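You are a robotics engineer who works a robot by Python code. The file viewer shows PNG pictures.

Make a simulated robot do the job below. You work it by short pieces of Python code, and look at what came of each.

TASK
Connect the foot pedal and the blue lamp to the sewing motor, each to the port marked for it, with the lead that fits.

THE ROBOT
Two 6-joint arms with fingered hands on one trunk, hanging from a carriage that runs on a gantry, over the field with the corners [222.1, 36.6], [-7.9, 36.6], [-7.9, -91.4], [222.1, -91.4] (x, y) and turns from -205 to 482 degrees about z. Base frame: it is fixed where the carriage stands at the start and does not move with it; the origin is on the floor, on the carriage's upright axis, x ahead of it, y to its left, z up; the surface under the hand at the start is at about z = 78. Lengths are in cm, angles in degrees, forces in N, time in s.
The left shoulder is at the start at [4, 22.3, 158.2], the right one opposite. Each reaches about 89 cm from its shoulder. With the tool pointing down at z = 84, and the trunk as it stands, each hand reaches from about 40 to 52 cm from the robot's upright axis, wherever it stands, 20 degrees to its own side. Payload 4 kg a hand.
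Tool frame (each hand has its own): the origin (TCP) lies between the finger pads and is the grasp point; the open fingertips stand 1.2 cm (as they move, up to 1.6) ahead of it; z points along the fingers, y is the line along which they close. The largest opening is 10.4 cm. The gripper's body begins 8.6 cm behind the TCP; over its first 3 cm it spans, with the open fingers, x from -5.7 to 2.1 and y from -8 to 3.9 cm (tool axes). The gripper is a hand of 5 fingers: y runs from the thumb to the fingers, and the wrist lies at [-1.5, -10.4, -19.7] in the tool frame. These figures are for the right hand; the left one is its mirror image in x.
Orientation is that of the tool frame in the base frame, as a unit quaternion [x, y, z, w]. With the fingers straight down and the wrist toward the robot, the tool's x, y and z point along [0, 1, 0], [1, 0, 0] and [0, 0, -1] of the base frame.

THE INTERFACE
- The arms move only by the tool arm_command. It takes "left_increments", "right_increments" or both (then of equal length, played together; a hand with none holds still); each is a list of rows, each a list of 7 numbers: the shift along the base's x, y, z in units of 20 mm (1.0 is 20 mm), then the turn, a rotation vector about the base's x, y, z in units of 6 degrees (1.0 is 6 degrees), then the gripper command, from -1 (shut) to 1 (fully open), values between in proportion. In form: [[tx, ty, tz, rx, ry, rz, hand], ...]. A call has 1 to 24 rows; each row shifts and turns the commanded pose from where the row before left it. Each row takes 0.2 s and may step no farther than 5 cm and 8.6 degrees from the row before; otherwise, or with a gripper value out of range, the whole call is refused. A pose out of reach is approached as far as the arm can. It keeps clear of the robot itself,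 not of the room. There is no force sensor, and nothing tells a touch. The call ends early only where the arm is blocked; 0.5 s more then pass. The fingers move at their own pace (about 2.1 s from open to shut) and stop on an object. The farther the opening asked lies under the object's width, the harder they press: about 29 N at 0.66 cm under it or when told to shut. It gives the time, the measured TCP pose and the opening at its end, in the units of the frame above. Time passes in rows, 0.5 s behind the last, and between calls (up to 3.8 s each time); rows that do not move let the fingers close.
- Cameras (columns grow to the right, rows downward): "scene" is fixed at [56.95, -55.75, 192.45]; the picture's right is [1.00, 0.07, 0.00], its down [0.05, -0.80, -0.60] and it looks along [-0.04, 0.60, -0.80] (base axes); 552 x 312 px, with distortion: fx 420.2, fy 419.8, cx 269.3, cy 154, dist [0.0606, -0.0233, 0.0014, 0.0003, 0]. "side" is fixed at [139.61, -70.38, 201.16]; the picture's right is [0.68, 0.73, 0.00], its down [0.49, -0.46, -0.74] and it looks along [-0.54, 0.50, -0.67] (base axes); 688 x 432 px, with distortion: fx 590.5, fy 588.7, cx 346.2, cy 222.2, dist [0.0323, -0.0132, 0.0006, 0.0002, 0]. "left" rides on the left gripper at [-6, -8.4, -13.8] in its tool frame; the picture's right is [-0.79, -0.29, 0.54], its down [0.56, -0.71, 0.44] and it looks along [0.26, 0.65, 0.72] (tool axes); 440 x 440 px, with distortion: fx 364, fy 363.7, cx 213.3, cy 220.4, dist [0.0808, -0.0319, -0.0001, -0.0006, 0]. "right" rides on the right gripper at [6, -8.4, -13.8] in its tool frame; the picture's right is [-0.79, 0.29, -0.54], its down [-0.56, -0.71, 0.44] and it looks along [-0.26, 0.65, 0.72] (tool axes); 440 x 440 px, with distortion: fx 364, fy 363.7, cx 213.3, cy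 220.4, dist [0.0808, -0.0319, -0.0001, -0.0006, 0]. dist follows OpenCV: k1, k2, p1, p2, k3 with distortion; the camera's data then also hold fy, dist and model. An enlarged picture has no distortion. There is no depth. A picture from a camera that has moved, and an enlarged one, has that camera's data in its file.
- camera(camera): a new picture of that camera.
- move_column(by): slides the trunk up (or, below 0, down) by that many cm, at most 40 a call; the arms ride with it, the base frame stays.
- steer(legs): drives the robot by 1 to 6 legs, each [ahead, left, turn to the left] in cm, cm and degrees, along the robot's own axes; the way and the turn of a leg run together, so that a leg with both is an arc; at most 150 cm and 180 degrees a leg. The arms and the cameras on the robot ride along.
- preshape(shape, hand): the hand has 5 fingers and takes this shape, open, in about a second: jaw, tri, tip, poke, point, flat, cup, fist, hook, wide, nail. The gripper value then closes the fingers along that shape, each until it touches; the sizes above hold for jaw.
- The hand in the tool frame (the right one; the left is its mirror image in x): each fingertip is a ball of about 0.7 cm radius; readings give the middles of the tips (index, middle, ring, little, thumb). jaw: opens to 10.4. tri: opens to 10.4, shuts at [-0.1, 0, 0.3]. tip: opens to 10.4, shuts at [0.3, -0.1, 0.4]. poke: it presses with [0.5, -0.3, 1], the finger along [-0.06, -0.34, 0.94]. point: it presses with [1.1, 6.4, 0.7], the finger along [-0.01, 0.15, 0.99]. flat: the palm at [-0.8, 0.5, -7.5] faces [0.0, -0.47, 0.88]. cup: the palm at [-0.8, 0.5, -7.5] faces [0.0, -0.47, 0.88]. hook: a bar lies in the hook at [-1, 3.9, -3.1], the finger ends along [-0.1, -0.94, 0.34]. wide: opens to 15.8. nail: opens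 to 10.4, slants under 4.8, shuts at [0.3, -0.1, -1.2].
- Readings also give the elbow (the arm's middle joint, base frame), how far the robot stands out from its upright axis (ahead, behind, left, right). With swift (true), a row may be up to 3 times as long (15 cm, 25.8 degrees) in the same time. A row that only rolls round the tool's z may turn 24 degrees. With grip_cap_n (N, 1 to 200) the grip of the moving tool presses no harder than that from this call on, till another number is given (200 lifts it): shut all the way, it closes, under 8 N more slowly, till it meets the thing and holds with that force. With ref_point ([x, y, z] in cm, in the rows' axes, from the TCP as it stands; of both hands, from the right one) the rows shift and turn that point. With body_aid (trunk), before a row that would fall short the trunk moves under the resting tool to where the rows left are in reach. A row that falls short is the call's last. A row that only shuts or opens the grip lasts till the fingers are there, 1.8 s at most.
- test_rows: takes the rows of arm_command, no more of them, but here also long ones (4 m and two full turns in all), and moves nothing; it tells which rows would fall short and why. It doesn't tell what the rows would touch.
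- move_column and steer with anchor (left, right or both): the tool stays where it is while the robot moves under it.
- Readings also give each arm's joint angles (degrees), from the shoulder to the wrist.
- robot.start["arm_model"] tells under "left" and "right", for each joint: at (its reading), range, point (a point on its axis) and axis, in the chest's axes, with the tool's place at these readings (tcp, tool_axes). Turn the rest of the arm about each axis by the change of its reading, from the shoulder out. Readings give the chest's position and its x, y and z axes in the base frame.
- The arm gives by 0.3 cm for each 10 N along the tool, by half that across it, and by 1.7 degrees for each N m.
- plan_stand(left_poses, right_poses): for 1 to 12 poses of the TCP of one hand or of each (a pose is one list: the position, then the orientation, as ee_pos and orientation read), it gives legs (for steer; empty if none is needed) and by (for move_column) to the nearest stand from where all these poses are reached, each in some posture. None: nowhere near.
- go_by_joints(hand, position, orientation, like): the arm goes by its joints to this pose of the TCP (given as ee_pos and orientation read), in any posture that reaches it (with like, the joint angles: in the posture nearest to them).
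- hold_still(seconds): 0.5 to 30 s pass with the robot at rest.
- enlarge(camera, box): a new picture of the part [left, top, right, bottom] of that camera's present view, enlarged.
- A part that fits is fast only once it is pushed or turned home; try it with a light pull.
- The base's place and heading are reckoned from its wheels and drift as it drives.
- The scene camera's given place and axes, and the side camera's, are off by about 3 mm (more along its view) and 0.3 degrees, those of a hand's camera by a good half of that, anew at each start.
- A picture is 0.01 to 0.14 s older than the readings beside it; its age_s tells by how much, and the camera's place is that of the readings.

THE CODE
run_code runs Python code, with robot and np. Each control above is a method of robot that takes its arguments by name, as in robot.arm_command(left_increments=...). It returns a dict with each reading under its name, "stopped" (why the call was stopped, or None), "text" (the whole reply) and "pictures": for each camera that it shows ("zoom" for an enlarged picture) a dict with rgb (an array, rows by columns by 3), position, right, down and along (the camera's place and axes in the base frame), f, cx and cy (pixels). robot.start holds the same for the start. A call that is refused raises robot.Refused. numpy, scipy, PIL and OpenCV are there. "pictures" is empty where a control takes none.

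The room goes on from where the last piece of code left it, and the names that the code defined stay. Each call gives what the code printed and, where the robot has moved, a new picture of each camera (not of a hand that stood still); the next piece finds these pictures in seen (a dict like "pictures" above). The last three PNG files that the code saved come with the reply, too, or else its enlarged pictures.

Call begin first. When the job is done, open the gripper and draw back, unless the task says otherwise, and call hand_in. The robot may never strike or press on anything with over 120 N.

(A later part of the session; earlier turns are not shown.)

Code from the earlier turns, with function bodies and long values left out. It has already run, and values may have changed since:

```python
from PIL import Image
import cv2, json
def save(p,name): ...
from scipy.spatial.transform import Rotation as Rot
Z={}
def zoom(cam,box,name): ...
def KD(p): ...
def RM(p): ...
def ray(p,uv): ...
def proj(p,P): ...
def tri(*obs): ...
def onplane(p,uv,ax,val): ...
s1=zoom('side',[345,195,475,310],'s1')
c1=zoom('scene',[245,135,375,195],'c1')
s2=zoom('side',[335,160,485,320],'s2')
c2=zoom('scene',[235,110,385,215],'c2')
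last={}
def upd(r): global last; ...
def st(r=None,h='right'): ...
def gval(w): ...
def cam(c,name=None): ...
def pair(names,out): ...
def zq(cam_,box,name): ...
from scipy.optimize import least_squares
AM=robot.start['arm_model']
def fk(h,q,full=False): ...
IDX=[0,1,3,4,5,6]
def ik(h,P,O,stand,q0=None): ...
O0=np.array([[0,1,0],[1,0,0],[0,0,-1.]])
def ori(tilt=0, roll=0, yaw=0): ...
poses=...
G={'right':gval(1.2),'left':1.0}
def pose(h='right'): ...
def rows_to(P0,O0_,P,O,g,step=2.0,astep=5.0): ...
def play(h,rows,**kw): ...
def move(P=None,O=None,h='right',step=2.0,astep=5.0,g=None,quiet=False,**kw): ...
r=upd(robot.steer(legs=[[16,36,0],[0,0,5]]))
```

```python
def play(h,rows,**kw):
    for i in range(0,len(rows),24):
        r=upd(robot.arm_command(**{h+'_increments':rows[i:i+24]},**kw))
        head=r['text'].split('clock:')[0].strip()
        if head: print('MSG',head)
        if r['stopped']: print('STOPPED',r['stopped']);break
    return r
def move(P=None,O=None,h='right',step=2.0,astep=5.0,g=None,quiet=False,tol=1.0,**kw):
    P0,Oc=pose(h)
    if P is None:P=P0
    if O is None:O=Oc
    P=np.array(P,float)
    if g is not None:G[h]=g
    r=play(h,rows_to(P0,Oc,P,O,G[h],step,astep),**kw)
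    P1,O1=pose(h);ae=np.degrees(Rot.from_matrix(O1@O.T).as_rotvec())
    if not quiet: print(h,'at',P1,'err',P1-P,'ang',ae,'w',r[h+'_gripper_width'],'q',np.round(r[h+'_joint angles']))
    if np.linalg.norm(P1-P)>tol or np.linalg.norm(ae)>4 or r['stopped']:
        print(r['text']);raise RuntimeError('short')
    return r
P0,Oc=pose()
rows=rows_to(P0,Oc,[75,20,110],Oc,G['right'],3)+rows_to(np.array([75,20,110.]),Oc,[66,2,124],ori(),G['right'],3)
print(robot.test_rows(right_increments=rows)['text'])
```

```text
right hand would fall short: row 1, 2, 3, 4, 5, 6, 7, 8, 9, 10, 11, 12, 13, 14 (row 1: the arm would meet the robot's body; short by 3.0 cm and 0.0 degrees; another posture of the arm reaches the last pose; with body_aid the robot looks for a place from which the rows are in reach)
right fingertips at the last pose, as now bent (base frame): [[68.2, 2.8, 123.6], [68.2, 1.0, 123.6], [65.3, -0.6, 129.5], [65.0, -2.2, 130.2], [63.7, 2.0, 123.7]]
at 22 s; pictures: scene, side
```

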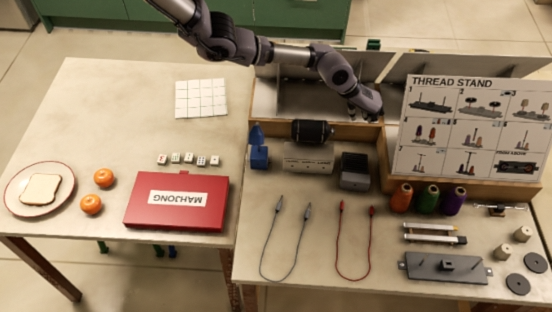

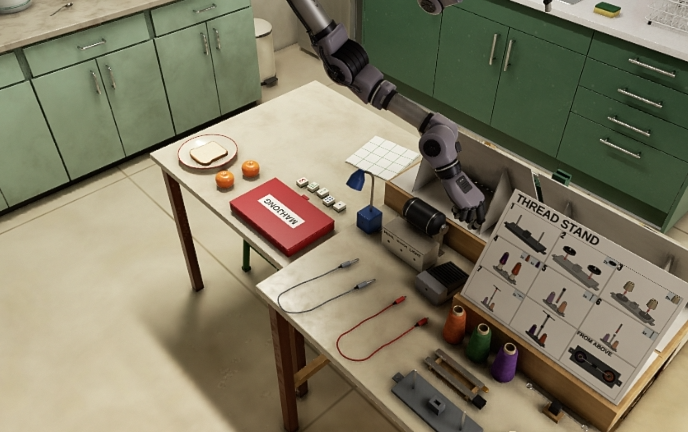

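```python
def test(path,h='right',step=3):
    P0,Oc=pose(h);rows=[]
    for P,O in path:
        rows+=rows_to(P0,Oc,P,O,G[h],step,8);P0,Oc=np.array(P,float),O
    if len(rows)>24:
        P0,Oc=pose(h);rows=[]
        for P,O in path:
            rows+=rows_to(P0,Oc,P,O,G[h],100,100);P0,Oc=np.array(P,float),O
    t=robot.test_rows(**{h+'_increments':rows})['text'];print(t.split('\n')[0]);return t
P0,Oc=pose()
test([([77,18,100],Oc),([72,5,110],ori()),([66,0,124],ori())])
test([([78,23,99],Oc),([76,14,104],Oc),([66,0,124],ori())])
for stand in [(16,36,12,131),(16,36,18,131),(14,36,25,131),(20,36,15,131),(20,30,25,131)]:
    print(stand)
    for P,O in poses:
        q,e,m=ik('right',P,O,stand,[0,-10,0,90,10,-40,0]);print('  ',P,np.round(q),round(e,2),round(m))
```

```text
every row is in reach
every row is in reach
(16, 36, 12, 131)
   [56.5, 8, 80] [-31.  29.   0. 119.  16. -47.  33.] 0.0 25
   [84, 8, 80] [ 23.  19.   0.  66.  26. -53.   6.] 0.0 42
   [48.3, 20, 82.8] [-47. -13.   0. 128.  10. -18.  -9.] 0.0 10
   [59, 20, 82.8] [-29.  -5.   0. 118.  -2. -26.   9.] 0.0 18
   [69, 20, 82.8] [-13.  -0.   0. 106.  -2. -30.  15.] 0.0 23
   [78.6, 14, 82.8] [  1.  12.   0.  91.   9. -29.  15.] 0.0 35
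   [60, 5, 95] [-46.  75.   0. 103.  -4.  18. 117.] 3.13 20
   [84, 8, 92] [ 24.  24.   0.  86.  27. -71.  14.] 0.0 44
(16, 36, 18, 131)
   [56.5, 8, 80] [-42.  38.   0. 119.   7. -38.  53.] 0.0 24
   [84, 8, 80] [ 15.  27.   0.  73.  30. -51.  13.] 0.0 50
   [48.3, 20, 82.8] [-51.  -9.   0. 121. -23.  -7.  30.] 0.01 14
   [59, 20, 82.8] [-34.   1.   0. 116. -19. -20.  34.] 0.0 24
   [69, 20, 82.8] [-18.   7.   0. 107. -12. -27.  33.] 0.0 30
   [78.6, 14, 82.8] [ -6.  19.   0.  93.   2. -25.  32.] 0.0 42
   [60, 5, 95] [-55.  76.   0.  98.  22.  30.  94.] 6.3 11
   [84, 8, 92] [ 14.  35.   0.  92.  33. -67.  23.] 0.0 48
(14, 36, 25, 131)
   [56.5, 8, 80] [-52.  48.   0. 114.  -9. -29.  84.] 0.0 14
   [84, 8, 80] [  8.  36.   0.  74.  36. -47.  20.] 0.0 59
   [48.3, 20, 82.8] [-55.  13.   0. 113. -91. -18. 122.] 0.0 11
   [59, 20, 82.8] [-38.  13.   0. 111. -49. -20.  79.] 0.0 28
   [69, 20, 82.8] [-23.  17.   0. 104. -27. -24.  60.] 0.0 40
   [78.6, 14, 82.8] [-12.  28.   0.  90. -12. -20.  57.] 0.0 51
   [60, 5, 95] [-64.  73.   0. 113. -58. -36. 172.] 12.28 0
   [84, 8, 92] [  4.  49.   0.  93.  41. -58.  33.] 0.0 51
(20, 36, 15, 131)
   [56.5, 8, 80] [-44.  33.   0. 122.   7. -38.  47.] 0.0 22
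   [84, 8, 80] [ 10.  25.   0.  81.  28. -54.  14.] 0.0 48
   [48.3, 20, 82.8] [-56. -14.   0. 130.  16. -11. -14.] 0.0 9
   [59, 20, 82.8] [-38.  -6.   0. 121.  -8. -20.  16.] 0.0 17
   [69, 20, 82.8] [-22.   1.   0. 111.  -8. -27.  23.] 0.0 24
   [78.6, 14, 82.8] [-10.  16.   0.  98.   2. -26.  27.] 0.0 39
   [60, 5, 95] [-57.  74.   0. 103.  22.  29.  90.] 6.57 9
   [84, 8, 92] [ 11.  33.   0.  99.  31. -70.  24.] 0.0 45
(20, 30, 25, 131)
   [56.5, 8, 80] [-50.  26.   0. 124.  -8. -38.  59.] 0.0 16
   [84, 8, 80] [ -2.  31.   0.  91.  23. -51.  32.] 0.0 53
   [48.3, 20, 82.8] [-59. -23.   0. 130.  26.  -6. -26.] 1.16 0
   [59, 20, 82.8] [-42.  -8.   0. 114. -52. -13.  62.] 0.0 15
   [69, 20, 82.8] [-27.  -0.   0. 110. -32. -24.  48.] 0.0 23
   [78.6, 14, 82.8] [-17.  18.   0. 100. -21. -25.  56.] 0.0 41
   [60, 5, 95] [-66.  66.   0. 120. -66. -33. 172.] 9.27 0
   [84, 8, 92] [ -4.  45.   0. 109.  30. -64.  45.] 0.0 35
at 22 s; pictures: scene, side
```

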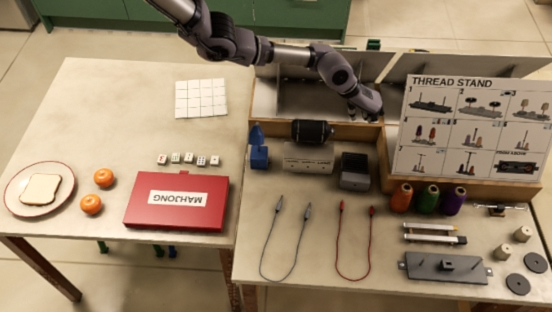

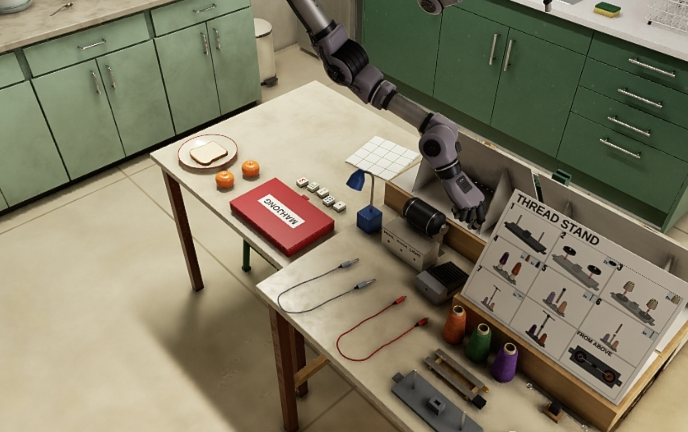

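```python
zq('scene',[262,190,332,230],'cg');zq('side',[325,250,385,295],'sg');pair(['cg','sg'],'grey')
zq('scene',[322,192,392,232],'cr');zq('side',[380,290,440,335],'sr');pair(['cr','sr'],'red')
P0,Oc=pose()
move([78,23,99.5],Oc);move([76,14,104],Oc);move([69,0,124],ori())
```

```text
right at [78.06 23.02 99.48] err [ 0.06  0.02 -0.02] ang [0. 0. 0.] w 3.19 q [ 23.  -9.   0.  54. -13. -41.   8.]
right at [ 75.85  14.01 104.04] err [-0.15  0.01  0.04] ang [0. 0. 0.] w 3.19 q [ 16.   0.   0.  76.   0. -55.  -0.]
right at [ 69.07  -0.02 124.01] err [ 0.07 -0.02  0.01] ang [ 0.    0.   -0.24] w 3.19 q [  7.  33.   0. 117.  25. -84.  19.]
at 28 s; pictures: scene, right, side, grey.png, red.png
```

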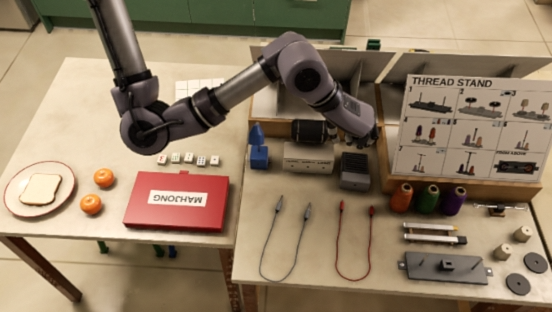

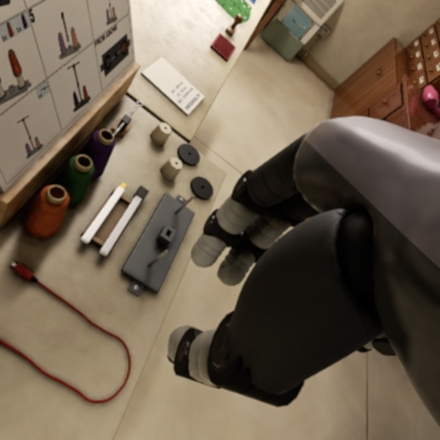

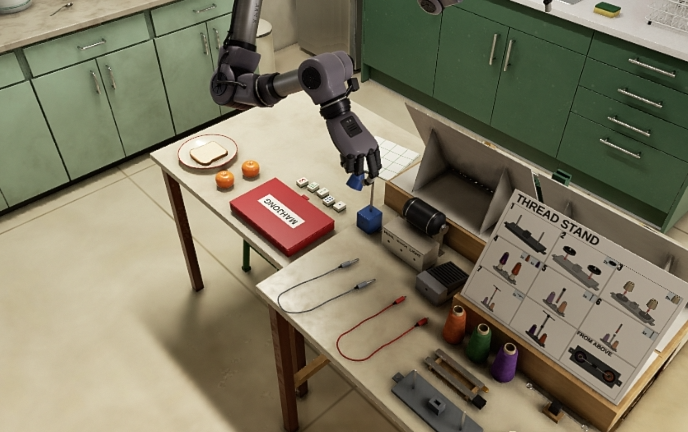

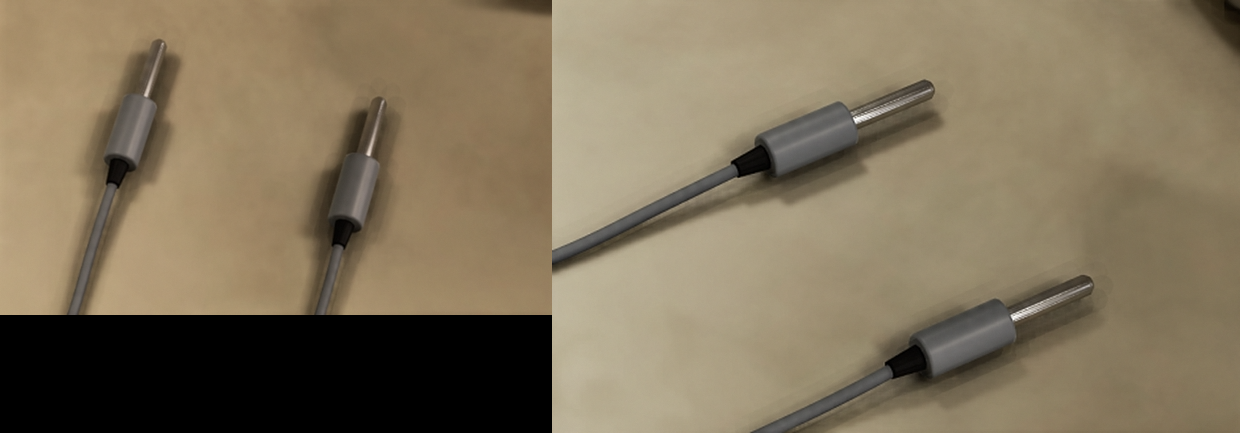

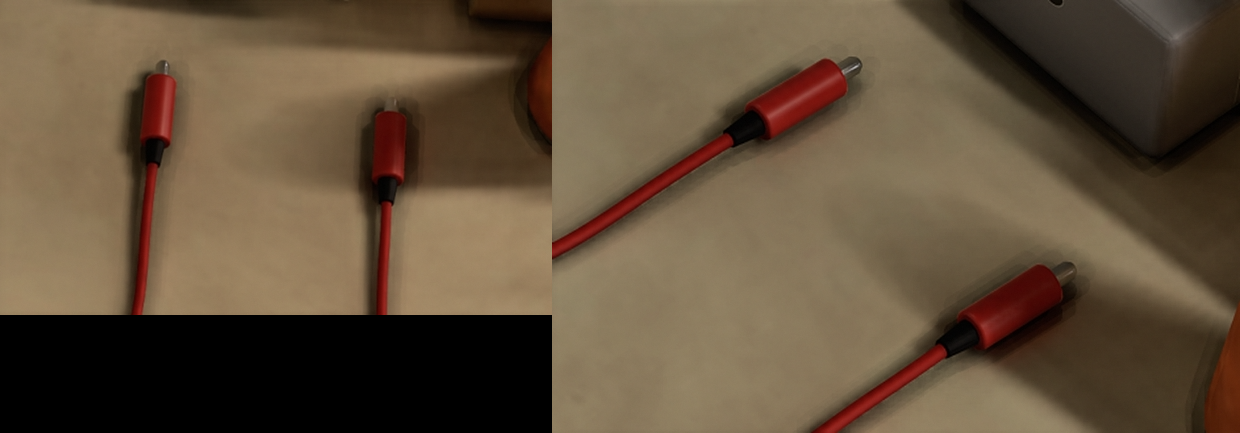

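```python
def T(a,b,A='cg',B='sg'): return tri((Z[A],a),(Z[B],(b[0]-552,b[1])))
for n,a,b in [('g1 tip',(160,40),(934,86)),('g1 front',(141,99),(848,119)),('g1 rear',(120,162),(765,156)),('g1 cone',(114,186),(735,168)),
              ('g2 tip',(380,97),(1093,282)),('g2 front',(363,158),(1006,318)),('g2 rear',(344,222),(920,356)),('g2 cone',(339,246),(889,370))]: print(n,*T(a,b))
for n,a,b in [('r1 tip',(164,60),(861,62)),('r1 front',(162,79),(836,75)),('r1 rear',(155,140),(757,121)),('r1 cone',(153,165),(729,138)),
              ('r2 tip',(392,97),(1075,266)),('r2 front',(391,115),(1049,281)),('r2 rear',(388,178),(971,332)),('r2 cone',(386,201),(942,349))]: print(n,*T(a,b,'cr','sr'))
print(Z['sg']['f'],Z['cg']['f'])
upd(robot.steer(legs=[[0,0,7]]))
r=upd(robot.move_column(by=-26));print(r['text'])
```

```text
g1 tip [56.49 12.58 79.84] [0.13 0.13]
g1 front [55.88  9.68 80.06] [0.17 0.17]
g1 rear [55.21  6.94 79.92] [0.15 0.15]
g1 cone [55.04  5.87 80.01] [0.11 0.11]
g2 tip [65.2  10.53 79.81] [0.16 0.16]
g2 front [64.55  7.68 79.94] [0.18 0.18]
g2 rear [63.87  4.93 79.86] [0.16 0.16]
g2 cone [63.69  3.87 79.92] [0.15 0.15]
r1 tip [75.13 12.24 79.75] [0.17 0.17]
r1 front [75.01 11.34 79.81] [0.17 0.17]
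r1 rear [74.64  8.57 79.8 ] [0.2 0.2]
r1 cone [74.53  7.52 79.79] [0.15 0.15]
r2 tip [83.96 11.14 79.77] [0.17 0.17]
r2 front [83.84 10.25 79.82] [0.21 0.21]
r2 rear [83.52  7.49 79.76] [0.21 0.21]
r2 cone [83.37  6.5  79.75] [0.2 0.2]
5669.9 3310.0
clock: 32.6
left_ee_pos: [62.23, 81.73, 114.1]
left_orientation: [0.598, 0.743, 0.235, 0.19]
left_gripper_width: 10.39
left_shape: jaw
left_fingertips: [[-1.08, 5.74, 0.29], [1.08, 5.94, 0.48], [3.15, 5.85, 0.02], [5.48, 5.41, -1.72], [-0.09, -5.97, 0.18]]
left_joint angles: [8.6, 29.3, 0.0, 129.9, 13.9, -64.1, 20.6]
left_elbow: [19.0, 76.54, 103.4]
right_ee_pos: [72.99, 6.78, 98.16]
right_orientation: [0.664, 0.748, -0.001, 0.001]
right_gripper_width: 3.19
right_shape: tri
right_fingertips: [[0.89, 2.2, 0.4], [-0.97, 2.2, 0.39], [-2.56, -0.66, -5.51], [-4.23, -1.0, -6.3], [0.02, -2.36, 0.37]]
right_joint angles: [6.5, 32.8, 0.0, 116.5, 24.8, -83.4, 18.7]
right_elbow: [34.73, -1.96, 104.03]
trunk travel left (down, up): [-49.5, 30.5]
robot x, y, heading: [15.97, 35.77, 12.1]
stands out: [61.0, 9.4, 46.5, 48.3]
chest position: [15.92, 35.94, 132.36]
chest axes: [[0.9774, 0.2114, 0.0], [-0.2114, 0.9774, 0.0], [0.0, 0.0, 1.0]]
at 33 s; pictures: scene, right, left, side
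```

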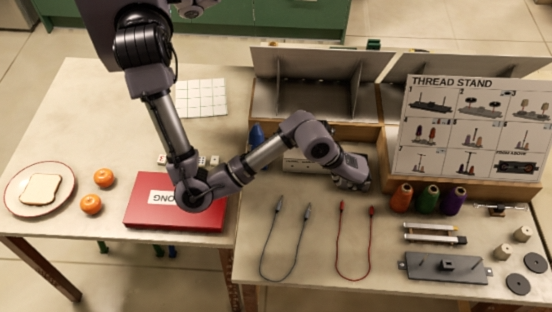

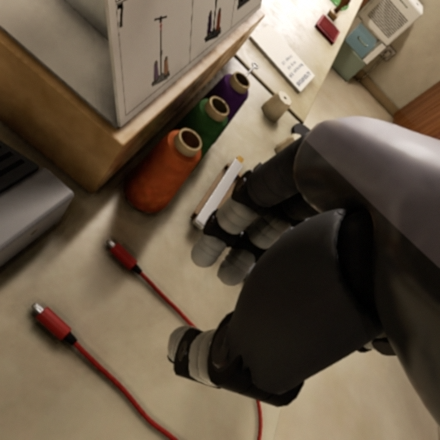

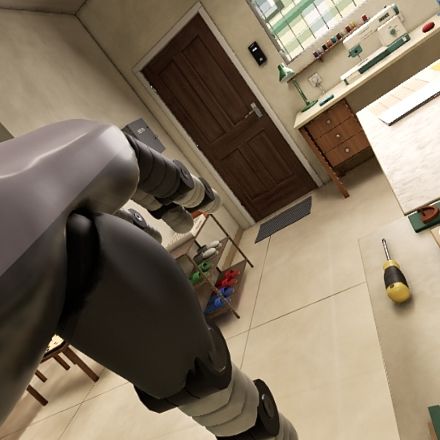

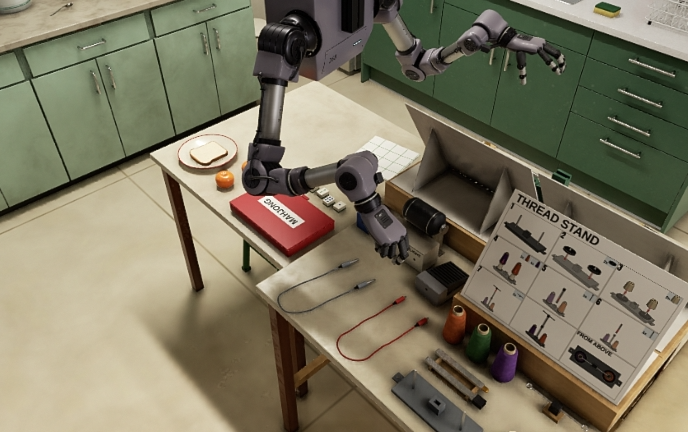

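```python
for n,a,b in [('pulley',(433,186),(347,64)),('shade rim L',(172,63),(92,97)),('neck top',(232,33),(120,36))]:
    print(n,*tri((s2,a),(c2,b)))
def grid(name,P3,out):
    p=Z[name];im=np.ascontiguousarray(np.asarray(p['rgb']).astype(np.uint8))
    for X,r in P3:
        u=proj(p,X);d=(np.array(X)-p['position'])@p['along']
        cv2.circle(im,(int(round(u[0])),int(round(u[1]))),max(1,int(r*p['f']/d)),(0,255,0),1)
    Image.fromarray(im).save(out+'.png');Z[out]=dict(p,rgb=im)
HS=[([6,-8.4,-13.8],2.3),([-1.5,-10.4,-19.7],4.6),([-1.5,-7,-15.3],3.6),([0,-3.5,-12],2.6),([-3.5,-3.5,-12],2.6),([0.6,1.5,-8.5],1.8),([-1.8,1.5,-8.5],1.8),([-4.2,0.8,-8.8],1.8),([1.1,2.7,-4.2],1.1),([-1,2.9,-4.2],1.1),([-3,3,-4.3],1.1),([-4.8,2.2,-5.3],1.0),([0,-5.3,-8.5],2.0),([0,-4,-4.5],1.5)]
def stand_now():
    c=last['chest position'];a=last['chest axes'][0];return (c[0],c[1],np.degrees(np.arctan2(a[1],a[0])),c[2])
def spheres(P,O,q,stand,h='right'):
    S=[(np.array(P)+O@np.array(x),r) for x,r in HS]
    Rz=Rot.from_euler('z',stand[2],degrees=True).as_matrix();pts=fk(h,q,True)[2]@Rz.T+[stand[0],stand[1],stand[3]]
    el,wr=pts[3],pts[5]
    for t in np.linspace(0,0.85,8): S.append((el+(wr-el)*t,5.5 if t==0 else 3.6))
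    return S
P,O=pose();S=spheres(P,O,last['right_joint angles'],stand_now())
zq('side',[240,140,420,275],'a');zq('scene',[230,100,380,200],'b');grid('a',S,'a2');grid('b',S,'b2');pair(['a2','b2'],'m')
LAMP=[([48.3,18.7,99],2.8),([48.4,20.2,101.5],2.2),([48.4,23,103],1.0),([48.3,25,101],0.8),([48.3,25.3,97],0.8),([48.3,25.3,92],0.8)]
MOT=[([x,28.3,91.5],4.0) for x in (62,64.5,67)]
grid('s2',LAMP+MOT,'a2');grid('c2',LAMP+MOT,'b2');pair(['a2','b2'],'m2')
```

```text
pulley [71.48 29.91 90.99] [0.28 0.28]
shade rim L [46.18 17.41 99.01] [0.31 0.31]
neck top [ 48.36  23.8  100.7 ] [0.26 0.26]
at 33 s; pictures: a2.png, b2.png, m2.png
```

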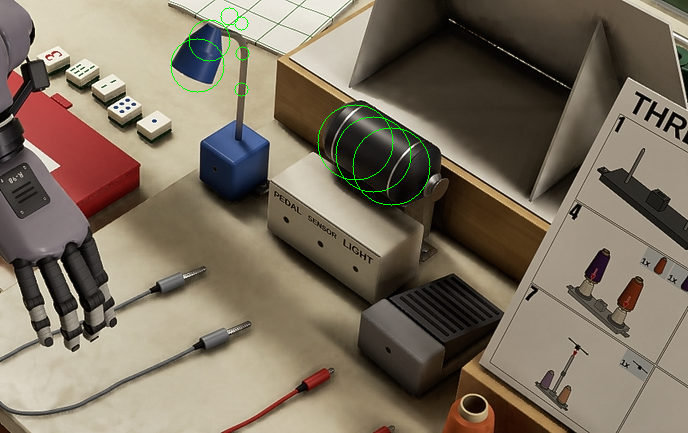

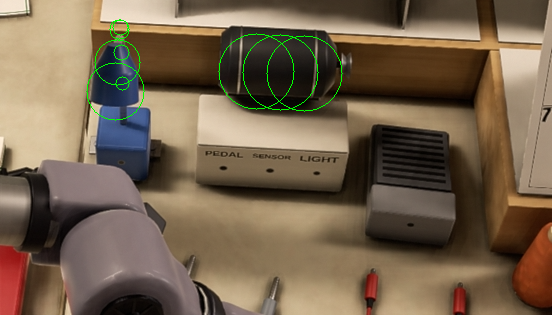

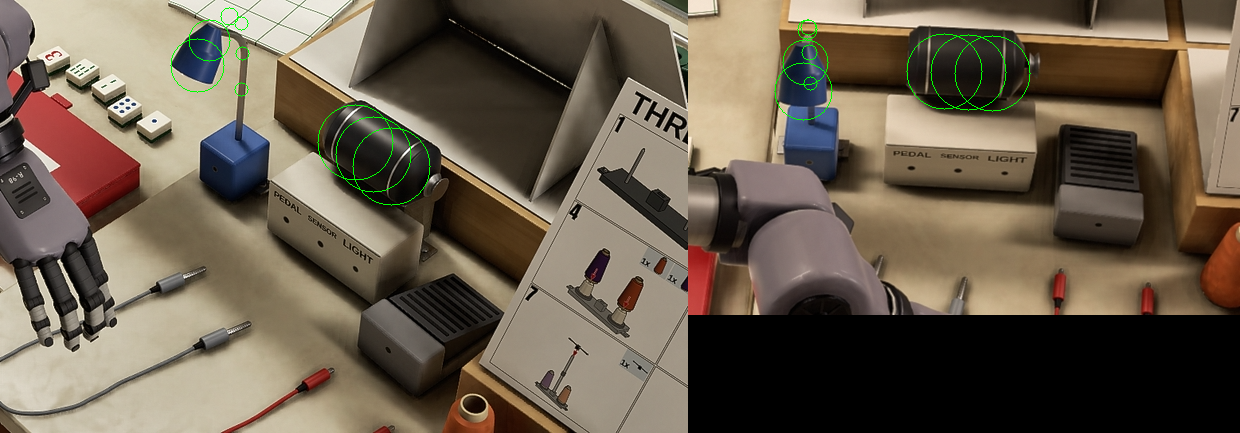

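View /workdir/runs/start0/m.png

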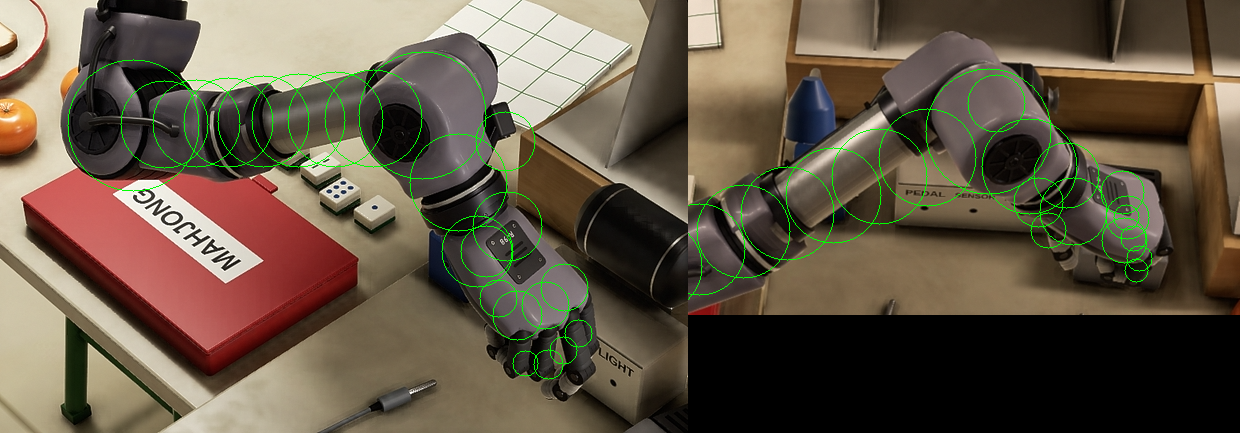

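```python
S0=robot.start['pictures']
print('cone top',*tri((S0['scene'],(406,187)),(S0['side'],(459,311))))
print('shelf corner',*tri((S0['scene'],(388,178)),(S0['side'],(454,298))))
for n,a,b in [('pedal TFL',(366,303),(407,208)),('pedal TFR',(452,366),(528,222)),('pedal BFR',(447,417),(519,271)),('lamp TFL',(145,68),(24,114)),('lamp TFR',(192,93),(93,118)),('motor TBR',(452,180),(378,68))]:
    print(n,*tri((s1,a),(c1,b)))
HS[0]=([6.3,-9.2,-14.7],2.3)
def spheres(P,O,q,stand,h='right'):
    mir=np.array([1 if h=='right' else -1,1,1])
    S=[(np.array(P)+O@(np.array(x)*mir),r) for x,r in HS]
    Rz=Rot.from_euler('z',stand[2],degrees=True).as_matrix();pts=fk(h,q,True)[2]@Rz.T+[stand[0],stand[1],stand[3]]
    el,wr=pts[3],np.array(P)+O@(np.array([-1.5,-10.4,-19.7])*mir)
    # joint 6 axis
    q2=np.array(q,float).copy();O1=fk(h,q2)[1];q2[5]+=1;O2=fk(h,q2)[1]
    a6=Rz@Rot.from_matrix(O2@O1.T).as_rotvec();a6/=np.linalg.norm(a6)
    fa=(wr-el)/np.linalg.norm(wr-el);sg=-1 if h=='right' else 1
    S+=[(wr+sg*a6*4.5,3.9),(wr+sg*a6*4.5-fa*4,3.5),(wr-sg*a6*1.5,4.5)]
    for t in np.linspace(0,0.85,8): S.append((el+(wr-el)*t,5.8 if t==0 else 4.3 if t<0.4 else 3.6))
    return S
P,O=pose();S=spheres(P,O,last['right_joint angles'],stand_now())
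grid('a',S,'a2');grid('b',S,'b2');pair(['a2','b2'],'m')
```

```text
cone top [91.89 11.84 89.2 ] [0.28 0.28]
shelf corner [87.6  15.71 87.36] [0.42 0.42]
pedal TFL [74.12 17.07 84.14] [0.62 0.62]
pedal TFR [82.61 16.13 84.97] [0.4 0.4]
pedal BFR [82.95 15.69 79.75] [0.05 0.05]
lamp TFL [45.8  22.62 85.16] [0.89 0.89]
lamp TFR [50.99 22.48 85.74] [0.63 0.63]
motor TBR [72.01 28.07 87.09] [0.19 0.19]
at 33 s; pictures: a2.png, b2.png, m.png
```

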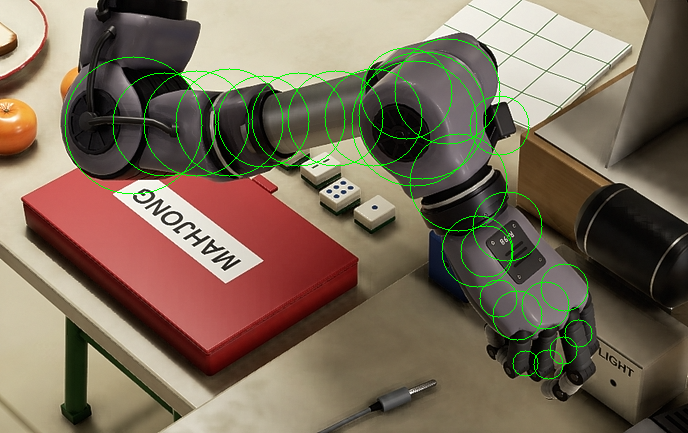

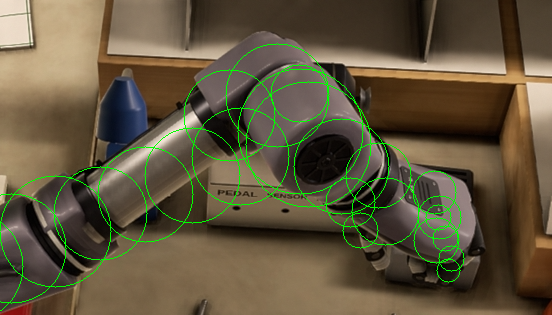

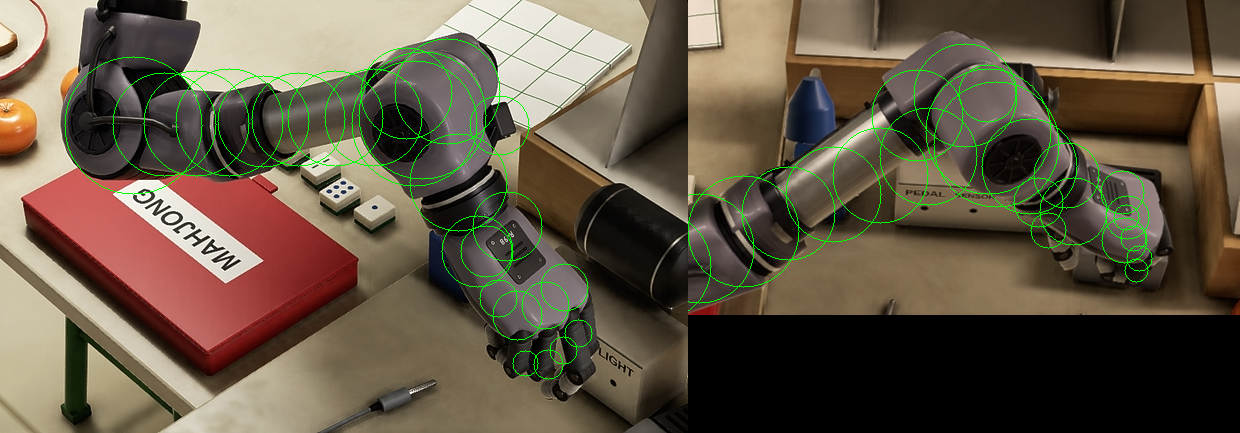

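```python
def spheres(P,O,q,stand,h='right'):
    mir=np.array([1 if h=='right' else -1,1,1])
    S=[(np.array(P)+O@(np.array(x)*mir),r) for x,r in HS]
    Rz=Rot.from_euler('z',stand[2],degrees=True).as_matrix();pts=fk(h,q,True)[2]@Rz.T+[stand[0],stand[1],stand[3]]
    el,wr=pts[3],np.array(P)+O@(np.array([-1.5,-10.4,-19.7])*mir)
    q2=np.array(q,float).copy();O1=fk(h,q2)[1];q2[5]+=1;O2=fk(h,q2)[1]
    a6=Rz@Rot.from_matrix(O2@O1.T).as_rotvec();a6/=np.linalg.norm(a6)
    fa=(wr-el)/np.linalg.norm(wr-el);sg=-1 if h=='right' else 1
    S+=[(wr+sg*a6*5.3,4.1),(wr+sg*a6*4.8-fa*4.5,3.8),(wr-sg*a6*1.0,4.4)]
    for t in np.linspace(0,0.85,8): S.append((el+(wr-el)*t,5.8 if t==0 else 4.3 if t<0.4 else 3.6))
    return S
LAMP=[([48.3,18.7,99.2],2.7),([48.4,20.2,101.3],2.0),([48.4,23,102],1.0),([48.3,25,100],0.8),([48.3,25.3,96],0.8),([48.3,25.3,92],0.8),([48.3,25.3,88],0.8)]
OBS=[('lamp',)+s for s in LAMP]+[('motor',[x,29.5,91.2],4.1) for x in (62,64.5,67,69)]+[('cone',[91.9,11.8,z],r) for z,r in((82,3.0),(85,2.5),(88,1.7))]
BOX=[('mbox',[56.1,21.7,79],[72.2,28.3,86.9]),('pedal',[74.2,15.8,79],[83,30,85.4]),('lbase',[45.5,21.7,79],[51.2,28,85.8]),('shelf',[87,15.7,79],[130,50,87.5]),('card',[89,17,87],[130,50,96]),('card2',[89,22,96],[130,50,115]),('shelfb',[44,34,79],[90,60,88]),('table',[-30,-40,0],[150,60,79.2]),('mahj',[10,-6,70],[41,14,83])]
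def clear(S,skip=()):
    best=[]
    for i,(c,r) in enumerate(S):
        for n,x,rr in OBS: best.append((np.linalg.norm(c-np.array(x))-r-rr,n,i))
        for n,a,b in BOX:
            if n in skip: continue
            best.append((np.linalg.norm(c-np.clip(c,a,b))-r,n,i))
    best.sort();o={}
    for d,n,i in best:
        if n not in o and len(o)<3:o[n]=(round(float(d),1),i)
    return o
poses={'g1':([55.5,8,80.4],ori(12,5,-13)),'r2':([83.7,8.7,80.4],ori(12,5,-7)),'pedal':([78.6,14.3,82.8],ori(12,10)),'LIGHT':([69,20.2,82.8],ori(12,0)),'PEDAL':([59.2,20.2,82.8],ori(12,-30)),'lamp':([48.3,20.2,82.8],ori(12,20)),'look':([60,3,90],ori(55,0))}
for stand in [(25,-10,55,138),(30,-18,70,138),(22,-3,45,138),(35,-22,80,138),(25,-10,55,146)]:
    print(stand)
    for n,(P,O) in poses.items():
        q,e,m=ik('right',P,O,stand,[0,10,0,90,0,-60,40]);print('  ',n,np.round(q),round(e,2),round(m),clear(spheres(P,O,q,stand)))
```

```text
(25, -10, 55, 138)
   g1 [-27. -23.   0.  85. -86. -38. 116.] 4.95 0 {'lamp': (2.0, 0), 'table': (3.7, 13), 'mahj': (7.3, 14)}
   r2 [  2.   3.   0.  77. -37. -53.  82.] 0.0 26 {'cone': (3.1, 8), 'table': (3.7, 13), 'pedal': (6.0, 13)}
   pedal [  1.  -6.   0.  79. -49. -49.  79.] 0.0 17 {'pedal': (1.2, 13), 'shelf': (5.5, 8), 'table': (5.7, 13)}
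   LIGHT [  3. -19.   0.  79. -50. -56.  74.] 0.0 4 {'lamp': (-0.3, 14), 'mbox': (0.2, 8), 'pedal': (1.3, 10)}
   PEDAL [  4. -22.   0.  88. -23. -79.  62.] 0.0 1 {'mbox': (0.2, 8), 'lamp': (1.8, 15), 'table': (4.1, 10)}
   lamp [ -21.  -23.    0.   69. -138.  -34.  153.] 8.92 0 {'lbase': (1.3, 8), 'lamp': (3.1, 8), 'mahj': (4.7, 13)}
   look [-44. -15.   0. 117. -13. -10.  69.] 0.0 8 {'table': (8.9, 11), 'mahj': (14.0, 14), 'lamp': (17.7, 13)}
(30, -18, 70, 138)
   g1 [-19. -23.   0.  80. -78. -52. 119.] 6.2 0 {'lamp': (2.0, 0), 'table': (3.7, 13), 'mahj': (7.6, 14)}
   r2 [ -4.   5.   0.  81. -38. -62.  95.] 0.0 28 {'cone': (3.1, 8), 'table': (3.7, 13), 'pedal': (6.0, 13)}
   pedal [ -1.  -4.   0.  81. -51. -59.  91.] 0.0 19 {'pedal': (1.2, 13), 'shelf': (5.5, 8), 'table': (5.7, 13)}
   LIGHT [  4. -15.   0.  78. -51. -64.  88.] 0.0 8 {'lamp': (0.1, 14), 'mbox': (0.2, 8), 'pedal': (1.3, 10)}
   PEDAL [  5. -18.   0.  87. -22. -81.  78.] 0.0 5 {'mbox': (0.2, 8), 'lamp': (1.5, 14), 'table': (4.1, 10)}
   lamp [  -5.  -23.    0.   50. -123.  -55.  150.] 9.9 0 {'lbase': (1.3, 8), 'lamp': (3.1, 8), 'mahj': (4.7, 13)}
   look [ -46.  -11.    0.  107. -100.  -17.  168.] 0.0 4 {'table': (8.9, 11), 'mahj': (13.9, 14), 'lamp': (17.7, 13)}
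(22, -3, 45, 138)
   g1 [-30. -23.   0.  90. -81. -32. 104.] 3.2 0 {'lamp': (2.0, 0), 'table': (3.7, 13), 'mahj': (7.4, 14)}
   r2 [  5.   2.   0.  74. -32. -47.  72.] 0.0 25 {'cone': (3.1, 8), 'table': (3.7, 13), 'pedal': (6.0, 13)}
   pedal [  2.  -7.   0.  79. -44. -44.  68.] 0.0 16 {'pedal': (1.2, 13), 'shelf': (5.5, 8), 'table': (5.7, 13)}
   LIGHT [  1. -20.   0.  82. -46. -52.  62.] 0.0 3 {'lamp': (-1.0, 15), 'mbox': (0.2, 8), 'pedal': (1.3, 10)}
   PEDAL [  2. -23.   0.  90. -21. -80.  52.] 0.0 0 {'mbox': (0.2, 8), 'lamp': (1.3, 15), 'table': (4.1, 10)}
   lamp [ -30.  -23.    0.   80. -145.  -24.  154.] 6.92 0 {'lbase': (1.3, 8), 'lamp': (3.1, 8), 'mahj': (4.7, 13)}
   look [-43.  -3.   0. 121.  11. -16.  53.] 0.0 20 {'table': (8.9, 11), 'mahj': (15.3, 14), 'lamp': (17.7, 13)}
(35, -22, 80, 138)
   g1 [-12. -23.   0.  77. -68. -68. 118.] 6.92 0 {'lamp': (2.0, 0), 'table': (3.7, 13), 'mahj': (7.8, 12)}
   r2 [ -8.   6.   0.  86. -39. -69. 104.] 0.0 29 {'cone': (3.1, 8), 'table': (3.7, 13), 'pedal': (6.0, 13)}
   pedal [ -4.  -3.   0.  84. -52. -66.  99.] 0.0 20 {'pedal': (1.2, 13), 'shelf': (5.5, 8), 'table': (5.7, 13)}
   LIGHT [  4. -14.   0.  78. -52. -70.  96.] 0.0 9 {'mbox': (0.2, 8), 'lamp': (0.5, 14), 'pedal': (1.3, 10)}
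   PEDAL [  4. -16.   0.  89. -22. -82.  87.] 0.0 7 {'mbox': (0.2, 8), 'lamp': (1.6, 14), 'table': (4.1, 10)}
   lamp [  12.  -23.    0.   25. -110.  -74.  154.] 9.98 0 {'lbase': (1.3, 8), 'lamp': (3.1, 8), 'mahj': (4.7, 13)}
   look [ -47.  -19.    0.  106. -107.  -23.  172.] 0.2 0 {'table': (8.9, 11), 'mahj': (14.2, 14), 'lamp': (17.7, 13)}
(25, -10, 55, 146)
   g1 [-19. -23.   0.  69. -87. -46. 122.] 0.48 0 {'lamp': (2.0, 0), 'table': (3.7, 13), 'mahj': (7.7, 14)}
   r2 [  6.   3.   0.  53. -48. -39.  99.] 0.0 26 {'cone': (3.1, 8), 'table': (3.7, 13), 'pedal': (6.0, 13)}
   pedal [  5.  -4.   0.  58. -61. -39.  99.] 0.0 19 {'pedal': (1.2, 13), 'shelf': (5.5, 8), 'table': (5.7, 13)}
   LIGHT [  6. -15.   0.  59. -56. -46.  91.] 0.0 8 {'lamp': (0.2, 14), 'mbox': (0.2, 8), 'pedal': (1.3, 10)}
   PEDAL [  5. -18.   0.  72. -20. -66.  68.] 0.0 5 {'mbox': (0.2, 8), 'lamp': (1.7, 14), 'table': (4.1, 10)}
   lamp [  -6.  -23.    0.   39. -131.  -53.  155.] 5.13 0 {'lbase': (1.3, 8), 'lamp': (3.1, 8), 'mahj': (4.7, 13)}
   look [-39.  -8.   0. 102.   7.   1.  56.] 1.82 15 {'table': (8.9, 11), 'mahj': (15.3, 14), 'lamp': (17.7, 13)}
at 33 s; pictures: none, as the robot has not moved
```

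```python
import time,itertools
poses={'g1':([55.5,8,80.4],ori(14,3,-13)),'r2':([83.7,8.7,80.4],ori(14,3,-7)),'pedal':([78.6,14.3,82.8],ori(14,10)),'LIGHT':([69,20.2,82.8],ori(14,-15)),'PEDAL':([59.2,20.2,82.8],ori(14,-40)),'lamp':([48.3,20.2,82.8],ori(14,15))}
t=time.time()
for stand in [(15,-3,60,136),(20,-8,70,134),(20,-5,80,136),(25,-10,90,134),(15,5,55,134),(12,0,60,130),(20,-5,70,128)]:
    print(stand)
    for n,(P,O) in poses.items():
        q,e,m=ik('right',P,O,stand,[0,10,0,90,0,-60,60]);print('  ',n,np.round(q),round(e,2),round(m),clear(spheres(P,O,q,stand),('table','mbox')))
print(time.time()-t)
```

```text
(15, -3, 60, 136)
   g1 [-29. -13.   0. 105. -52. -55.  92.] 0.0 10 {'lamp': (2.2, 0), 'mahj': (8.0, 12), 'lbase': (11.0, 0)}
   r2 [ -5.  25.   0.  80. -12. -51.  85.] 0.0 48 {'cone': (3.0, 8), 'pedal': (6.2, 13), 'shelf': (6.2, 8)}
   pedal [ -5.  16.   0.  87. -26. -51.  81.] 0.0 39 {'pedal': (1.3, 13), 'shelf': (5.5, 8), 'motor': (7.4, 0)}
   LIGHT [  2.   9.   0.  94.  -5. -75.  68.] 0.0 32 {'pedal': (0.3, 10), 'lamp': (4.2, 15), 'motor': (5.0, 0)}
   PEDAL [  1.   9.   0. 100.  16. -92.  71.] 0.0 23 {'lamp': (4.5, 15), 'motor': (5.3, 5), 'pedal': (7.1, 5)}
   lamp [-25. -23.   0.  90. -93. -36. 111.] 3.09 0 {'lbase': (1.3, 8), 'lamp': (3.4, 8), 'mahj': (4.9, 13)}
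(20, -8, 70, 134)
   g1 [-31. -20.   0. 108. -60. -60.  98.] 0.0 3 {'lamp': (2.2, 0), 'mahj': (8.0, 12), 'lbase': (11.0, 0)}
   r2 [-17.  29.   0.  93. -13. -61.  99.] 0.0 49 {'cone': (3.0, 8), 'pedal': (6.2, 13), 'shelf': (6.2, 8)}
   pedal [-13.  18.   0.  97. -29. -61.  91.] 0.0 41 {'pedal': (1.3, 13), 'shelf': (5.5, 8), 'motor': (7.4, 0)}
   LIGHT [ -4.  10.   0. 103.  -8. -81.  79.] 0.0 33 {'pedal': (0.3, 10), 'lamp': (4.7, 14), 'motor': (5.0, 0)}
   PEDAL [ -5.  10.   0. 109.  15. -94.  83.] 0.0 21 {'lamp': (4.8, 14), 'motor': (5.3, 5), 'pedal': (7.1, 5)}
   lamp [-25. -23.   0.  89. -96. -41. 119.] 5.6 0 {'lbase': (1.3, 8), 'lamp': (3.4, 8), 'mahj': (4.9, 13)}
(20, -5, 80, 136)
   g1 [-41. -12.   0. 109. -56. -62. 113.] 0.0 11 {'lamp': (2.2, 0), 'mahj': (7.9, 14), 'lbase': (11.0, 0)}
   r2 [-38.  42.   0.  95. -12. -55. 126.] 0.0 28 {'cone': (3.0, 8), 'pedal': (6.2, 13), 'shelf': (6.2, 8)}
   pedal [-32.  31.   0. 100. -26. -61. 115.] 0.0 34 {'pedal': (1.3, 13), 'shelf': (5.5, 8), 'motor': (7.4, 0)}
   LIGHT [-23.  26.   0. 110.   1. -74.  99.] 0.0 34 {'pedal': (0.3, 10), 'motor': (5.0, 0), 'lamp': (5.1, 14)}
   PEDAL [-24.  28.   0. 116.  27. -79. 101.] 0.0 28 {'lamp': (5.1, 14), 'motor': (5.3, 5), 'pedal': (7.1, 5)}
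   lamp [-29. -23.   0.  95. -85. -53. 115.] 2.25 0 {'lbase': (1.3, 8), 'lamp': (3.4, 8), 'mahj': (4.9, 13)}
(25, -10, 90, 134)
   g1 [-40. -20.   0. 112. -61. -68. 116.] 0.0 3 {'lamp': (2.2, 0), 'mahj': (7.9, 14), 'lbase': (11.0, 0)}
   r2 [-49.  45.   0. 105. -12. -65. 141.] 0.0 17 {'cone': (3.0, 8), 'pedal': (6.2, 13), 'shelf': (6.2, 8)}
   pedal [-38.  31.   0. 108. -26. -72. 123.] 0.0 28 {'pedal': (1.3, 13), 'shelf': (5.5, 8), 'motor': (7.4, 0)}
   LIGHT [-28.  28.   0. 117.   0. -80. 112.] 0.0 27 {'pedal': (0.3, 10), 'motor': (5.0, 0), 'lamp': (5.7, 14)}
   PEDAL [-29.  30.   0. 123.  25. -79. 114.] 0.0 21 {'motor': (5.3, 5), 'lamp': (5.7, 14), 'pedal': (7.1, 5)}
   lamp [-24. -23.   0.  95. -82. -64. 115.] 4.19 0 {'lbase': (1.3, 8), 'lamp': (3.4, 8), 'mahj': (4.9, 13)}
(15, 5, 55, 134)
   g1 [-37.  -9.   0. 114. -47. -52.  87.] 0.0 14 {'lamp': (2.2, 0), 'mahj': (8.0, 12), 'lbase': (11.0, 0)}
   r2 [-11.  31.   0.  88.  -6. -51.  82.] 0.0 54 {'cone': (3.0, 8), 'pedal': (6.2, 13), 'shelf': (6.2, 8)}
   pedal [-12.  21.   0.  96. -20. -51.  78.] 0.0 44 {'pedal': (1.3, 13), 'shelf': (5.5, 8), 'motor': (7.4, 0)}
   LIGHT [ -5.  12.   0. 104.  -1. -77.  65.] 0.0 35 {'pedal': (0.3, 10), 'lamp': (3.9, 15), 'motor': (5.0, 0)}
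   PEDAL [ -6.  13.   0. 110.  21. -95.  69.] 0.0 20 {'lamp': (4.2, 15), 'motor': (5.3, 5), 'pedal': (7.1, 5)}
   lamp [-37. -23.   0. 100. -94. -28. 110.] 2.87 0 {'lbase': (1.3, 8), 'lamp': (3.4, 8), 'mahj': (4.9, 13)}
(12, 0, 60, 130)
   g1 [-31.  -7.   0. 119. -43. -64.  83.] 0.0 16 {'lamp': (2.2, 0), 'mahj': (8.0, 12), 'lbase': (11.0, 0)}
   r2 [ -9.  37.   0.  90.  -1. -57.  86.] 0.0 54 {'cone': (3.0, 8), 'pedal': (6.2, 13), 'shelf': (6.2, 8)}
   pedal [ -9.  27.   0.  98. -15. -59.  80.] 0.0 46 {'pedal': (1.3, 13), 'shelf': (5.5, 8), 'motor': (7.4, 0)}
   LIGHT [  0.  19.   0. 104.   4. -84.  70.] 0.0 31 {'pedal': (0.3, 10), 'lamp': (4.3, 15), 'motor': (5.0, 0)}
   PEDAL [ -1.  20.   0. 110.  27. -99.  77.] 0.0 16 {'lamp': (4.6, 15), 'motor': (5.3, 5), 'pedal': (7.1, 5)}
   lamp [-29. -23.   0. 105. -77. -35.  92.] 3.71 0 {'lbase': (1.3, 8), 'lamp': (3.4, 8), 'mahj': (4.9, 13)}
(20, -5, 70, 128)
   g1 [-37. -23.   0. 123. -55. -62.  86.] 0.82 0 {'lamp': (2.2, 0), 'mahj': (8.0, 12), 'lbase': (11.0, 0)}
   r2 [-28.  43.   0. 108.  -5. -68. 108.] 0.0 36 {'cone': (3.0, 8), 'pedal': (6.2, 13), 'shelf': (6.2, 8)}
   pedal [-20.  26.   0. 112. -22. -71.  91.] 0.0 32 {'pedal': (1.3, 13), 'shelf': (5.5, 8), 'motor': (7.4, 0)}
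   LIGHT [ -8.  16.   0. 117.  -2. -91.  81.] 0.0 24 {'pedal': (0.3, 10), 'lamp': (4.7, 14), 'motor': (5.0, 0)}
   PEDAL [  -9.   17.    0.  123.   22. -102.   90.] 0.0 13 {'lamp': (4.8, 14), 'motor': (5.3, 5), 'pedal': (7.1, 5)}
   lamp [-36. -23.   0. 103. -99. -32. 121.] 7.89 0 {'lbase': (1.3, 8), 'lamp': (3.4, 8), 'mahj': (4.9, 13)}
2.777486801147461
at 33 s; pictures: none, as the robot has not moved
```

```python
def goto(x,y,hd):
    X,Y,H=last['robot x, y, heading'];c,s=np.cos(np.radians(H)),np.sin(np.radians(H))
    legs=[[float(c*(x-X)+s*(y-Y)),float(-s*(x-X)+c*(y-Y)),0]]
    if abs(hd-H)>0.5: legs.append([0,0,float(hd-H)])
    r=upd(robot.steer(legs=legs));print(r['text'].split('clock:')[0],r['stopped'],r['robot x, y, heading'],r['right_ee_pos'],r['left_ee_pos'])
r=upd(robot.move_column(by=24));print(r['stopped'],r['right_ee_pos'],r['chest position'])
goto(10,2,62)
test([([66,4,116],ori(14))])
```

```text
None [73.04, 6.79, 121.96] [15.96, 35.9, 155.99]
 None [10.31, 1.89, 62.0] [69.3, 26.59, 122.12] [5.12, 67.03, 138.04]
right hand would fall short: row 5, 6, 7, 8 (row 5: the arm can't take that pose from this posture; short by 2.8 cm and 7.0 degrees; the last pose is in reach with the trunk moved by 5.0 cm; with body_aid the robot looks for a place from which the rows are in reach)
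at 41 s; pictures: scene, right, left, side
```

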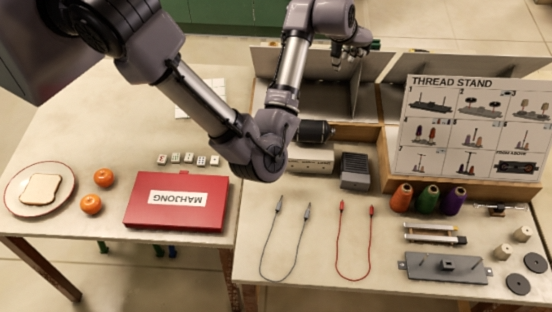

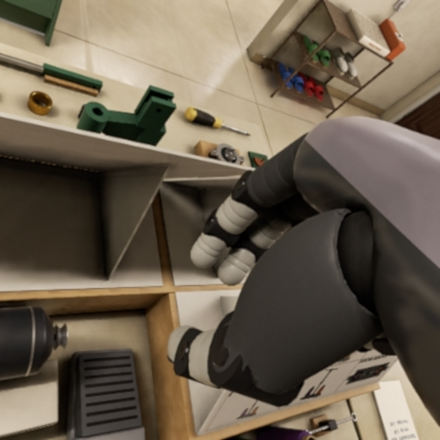

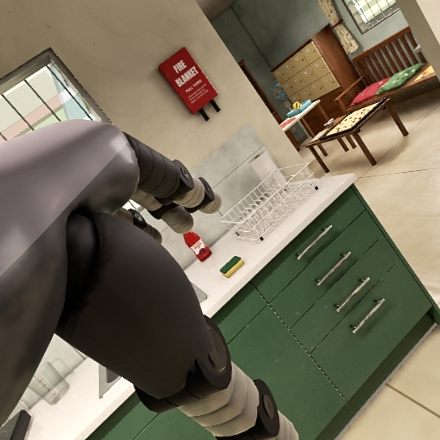

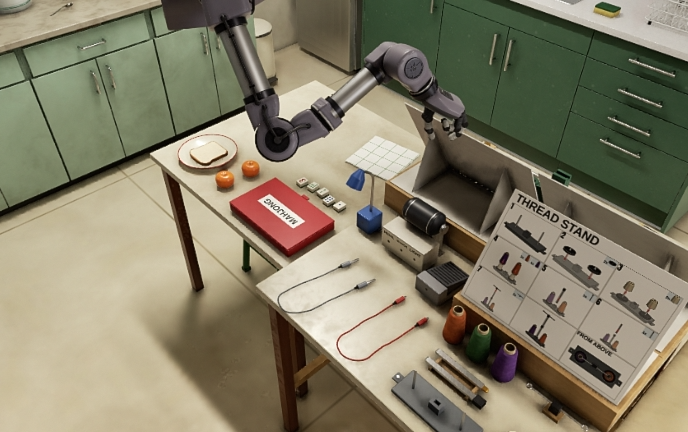

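```python
def check(path,stand=None,start=None,q=None,h='right',n=5,skip=('table',),verbose=True):
    stand=stand or stand_now()
    P0,Oc=start or pose(h);q=np.array(last[h+'_joint angles'] if q is None else q,float)
    ok=True
    for P,O in path:
        P=np.array(P,float);rv=Rot.from_matrix(O@Oc.T).as_rotvec();w={};em=0;mm=999;q2=999;q6=999
        for t in np.linspace(0,1,n+1)[1:]:
            Pt=P0+(P-P0)*t;Ot=Rot.from_rotvec(rv*t).as_matrix()@Oc
            q,e,m=ik(h,Pt,Ot,stand,q);em=max(em,e);mm=min(mm,m);q2=min(q2,q[1]);q6=min(q6,abs(q[5]))
            for k,v in clear(spheres(Pt,Ot,q,stand,h),skip).items():
                if k not in w or v[0]<w[k][0]: w[k]=v
        if verbose: print(P,'q',np.round(q),'e',round(em,2),'margin',round(mm),'minq2',round(q2),'min|q6|',round(q6),sorted(w.items(),key=lambda x:x[1])[:3])
        P0,Oc=P,O
    return q
q=check([([73,20,116],ori(5,0,35)),([72,10,111],ori(14,0))])
sn=stand_now();s2_=(sn[0],sn[1],sn[2],136)
check([([72,8,91],ori(14)),([66,4,88],ori(40,-10)),([62,4,85],ori(55,-20)),([55,6,85],ori(50,-30)),([72,2,86],ori(50,-20,15)),([72,2,86],ori(50,0,30))],stand=s2_,start=(np.array([72,10,91.]),ori(14)),q=q)
```

```text
[ 73.  20. 116.] q [ -8.  43.   0. 113.  21. -69.  47.] e 0.0 margin 27 minq2 36 min|q6| 69 [('card2', (11.9, 10)), ('motor', (25.3, 8)), ('lamp', (25.5, 13))]
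[ 72.  10. 111.] q [-31.  49.   0. 116.   2. -63. 100.] e 0.0 margin 28 minq2 45 min|q6| 63 [('card2', (12.7, 10)), ('lamp', (23.1, 13)), ('card', (23.9, 9))]
[72.  8. 91.] q [-39.  57.   0. 116.   2. -59. 110.] e 0.0 margin 27 minq2 50 min|q6| 59 [('pedal', (10.6, 8)), ('lamp', (12.6, 0)), ('mbox', (13.8, 8))]
[66.  4. 88.] q [-59.  59.   0. 105. -39. -26. 172.] e 1.31 margin 0 minq2 59 min|q6| 26 [('pedal', (11.8, 8)), ('lamp', (13.8, 0)), ('mbox', (15.7, 8))]
[62.  4. 85.] q [-53.  45.   0. 100. -39. -12. 172.] e 3.03 margin 0 minq2 45 min|q6| 12 [('pedal', (14.7, 8)), ('mahj', (15.5, 14)), ('lamp', (18.4, 0))]
[55.  6. 85.] q [-57.  41.   0. 105. -40.  -6. 172.] e 2.32 margin 0 minq2 41 min|q6| 6 [('mahj', (12.1, 13)), ('lamp', (15.2, 13)), ('pedal', (16.2, 8))]
[72.  2. 86.] q [-50.  59.   0.  83.   3.  17. 132.] e 1.25 margin 10 minq2 46 min|q6| 2 [('pedal', (13.9, 8)), ('mahj', (15.3, 13)), ('cone', (16.0, 8))]
[72.  2. 86.] q [-43.  53.   0.  74.   3.  32. 105.] e 0.0 margin 17 minq2 53 min|q6| 19 [('pedal', (14.1, 8)), ('cone', (15.9, 10)), ('shelf', (17.4, 8))]
at 41 s; pictures: none, as the robot has not moved
```

```python
def go(path,h='right',step=2.0,astep=5.0,force=False,**kw):
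    t=test(path,h)
    if 'every row is in reach' not in t and not force: raise RuntimeError('not in reach')
    for P,O in path: move(P,O,h,step,astep,**kw)
path=[([73,8,114],ori(0,0,75))]
check(path);go(path)
r=upd(robot.move_column(by=-20));print(r['stopped'],r['right_ee_pos'],r['chest position'])
```

```text
[ 73.   8. 114.] q [-45.  84.   0.  87. -47.  17. 120.] e 3.0 margin 21 minq2 46 min|q6| 17 [('card2', (14.7, 11)), ('card', (25.3, 10)), ('lamp', (27.0, 13))]
right hand would fall short: row 4, 5, 6, 7 (row 4: the arm can't take that pose from this posture; short by 1.5 cm and 1.0 degrees; the last pose is in reach with the trunk moved by 5.0 cm; with body_aid the robot looks for a place from which the rows are in reach)
Traceback (most recent call last):
  File "code19", line 7, in <module>
    check(path);go(path)
                ~~^^^^^^
  File "code19", line 4, in go
    if 'every row is in reach' not in t and not force: raise RuntimeError('not in reach')
                                                       ^^^^^^^^^^^^^^^^^^^^^^^^^^^^^^^^^^
RuntimeError: not in reach
at 41 s; pictures: scene, side
```

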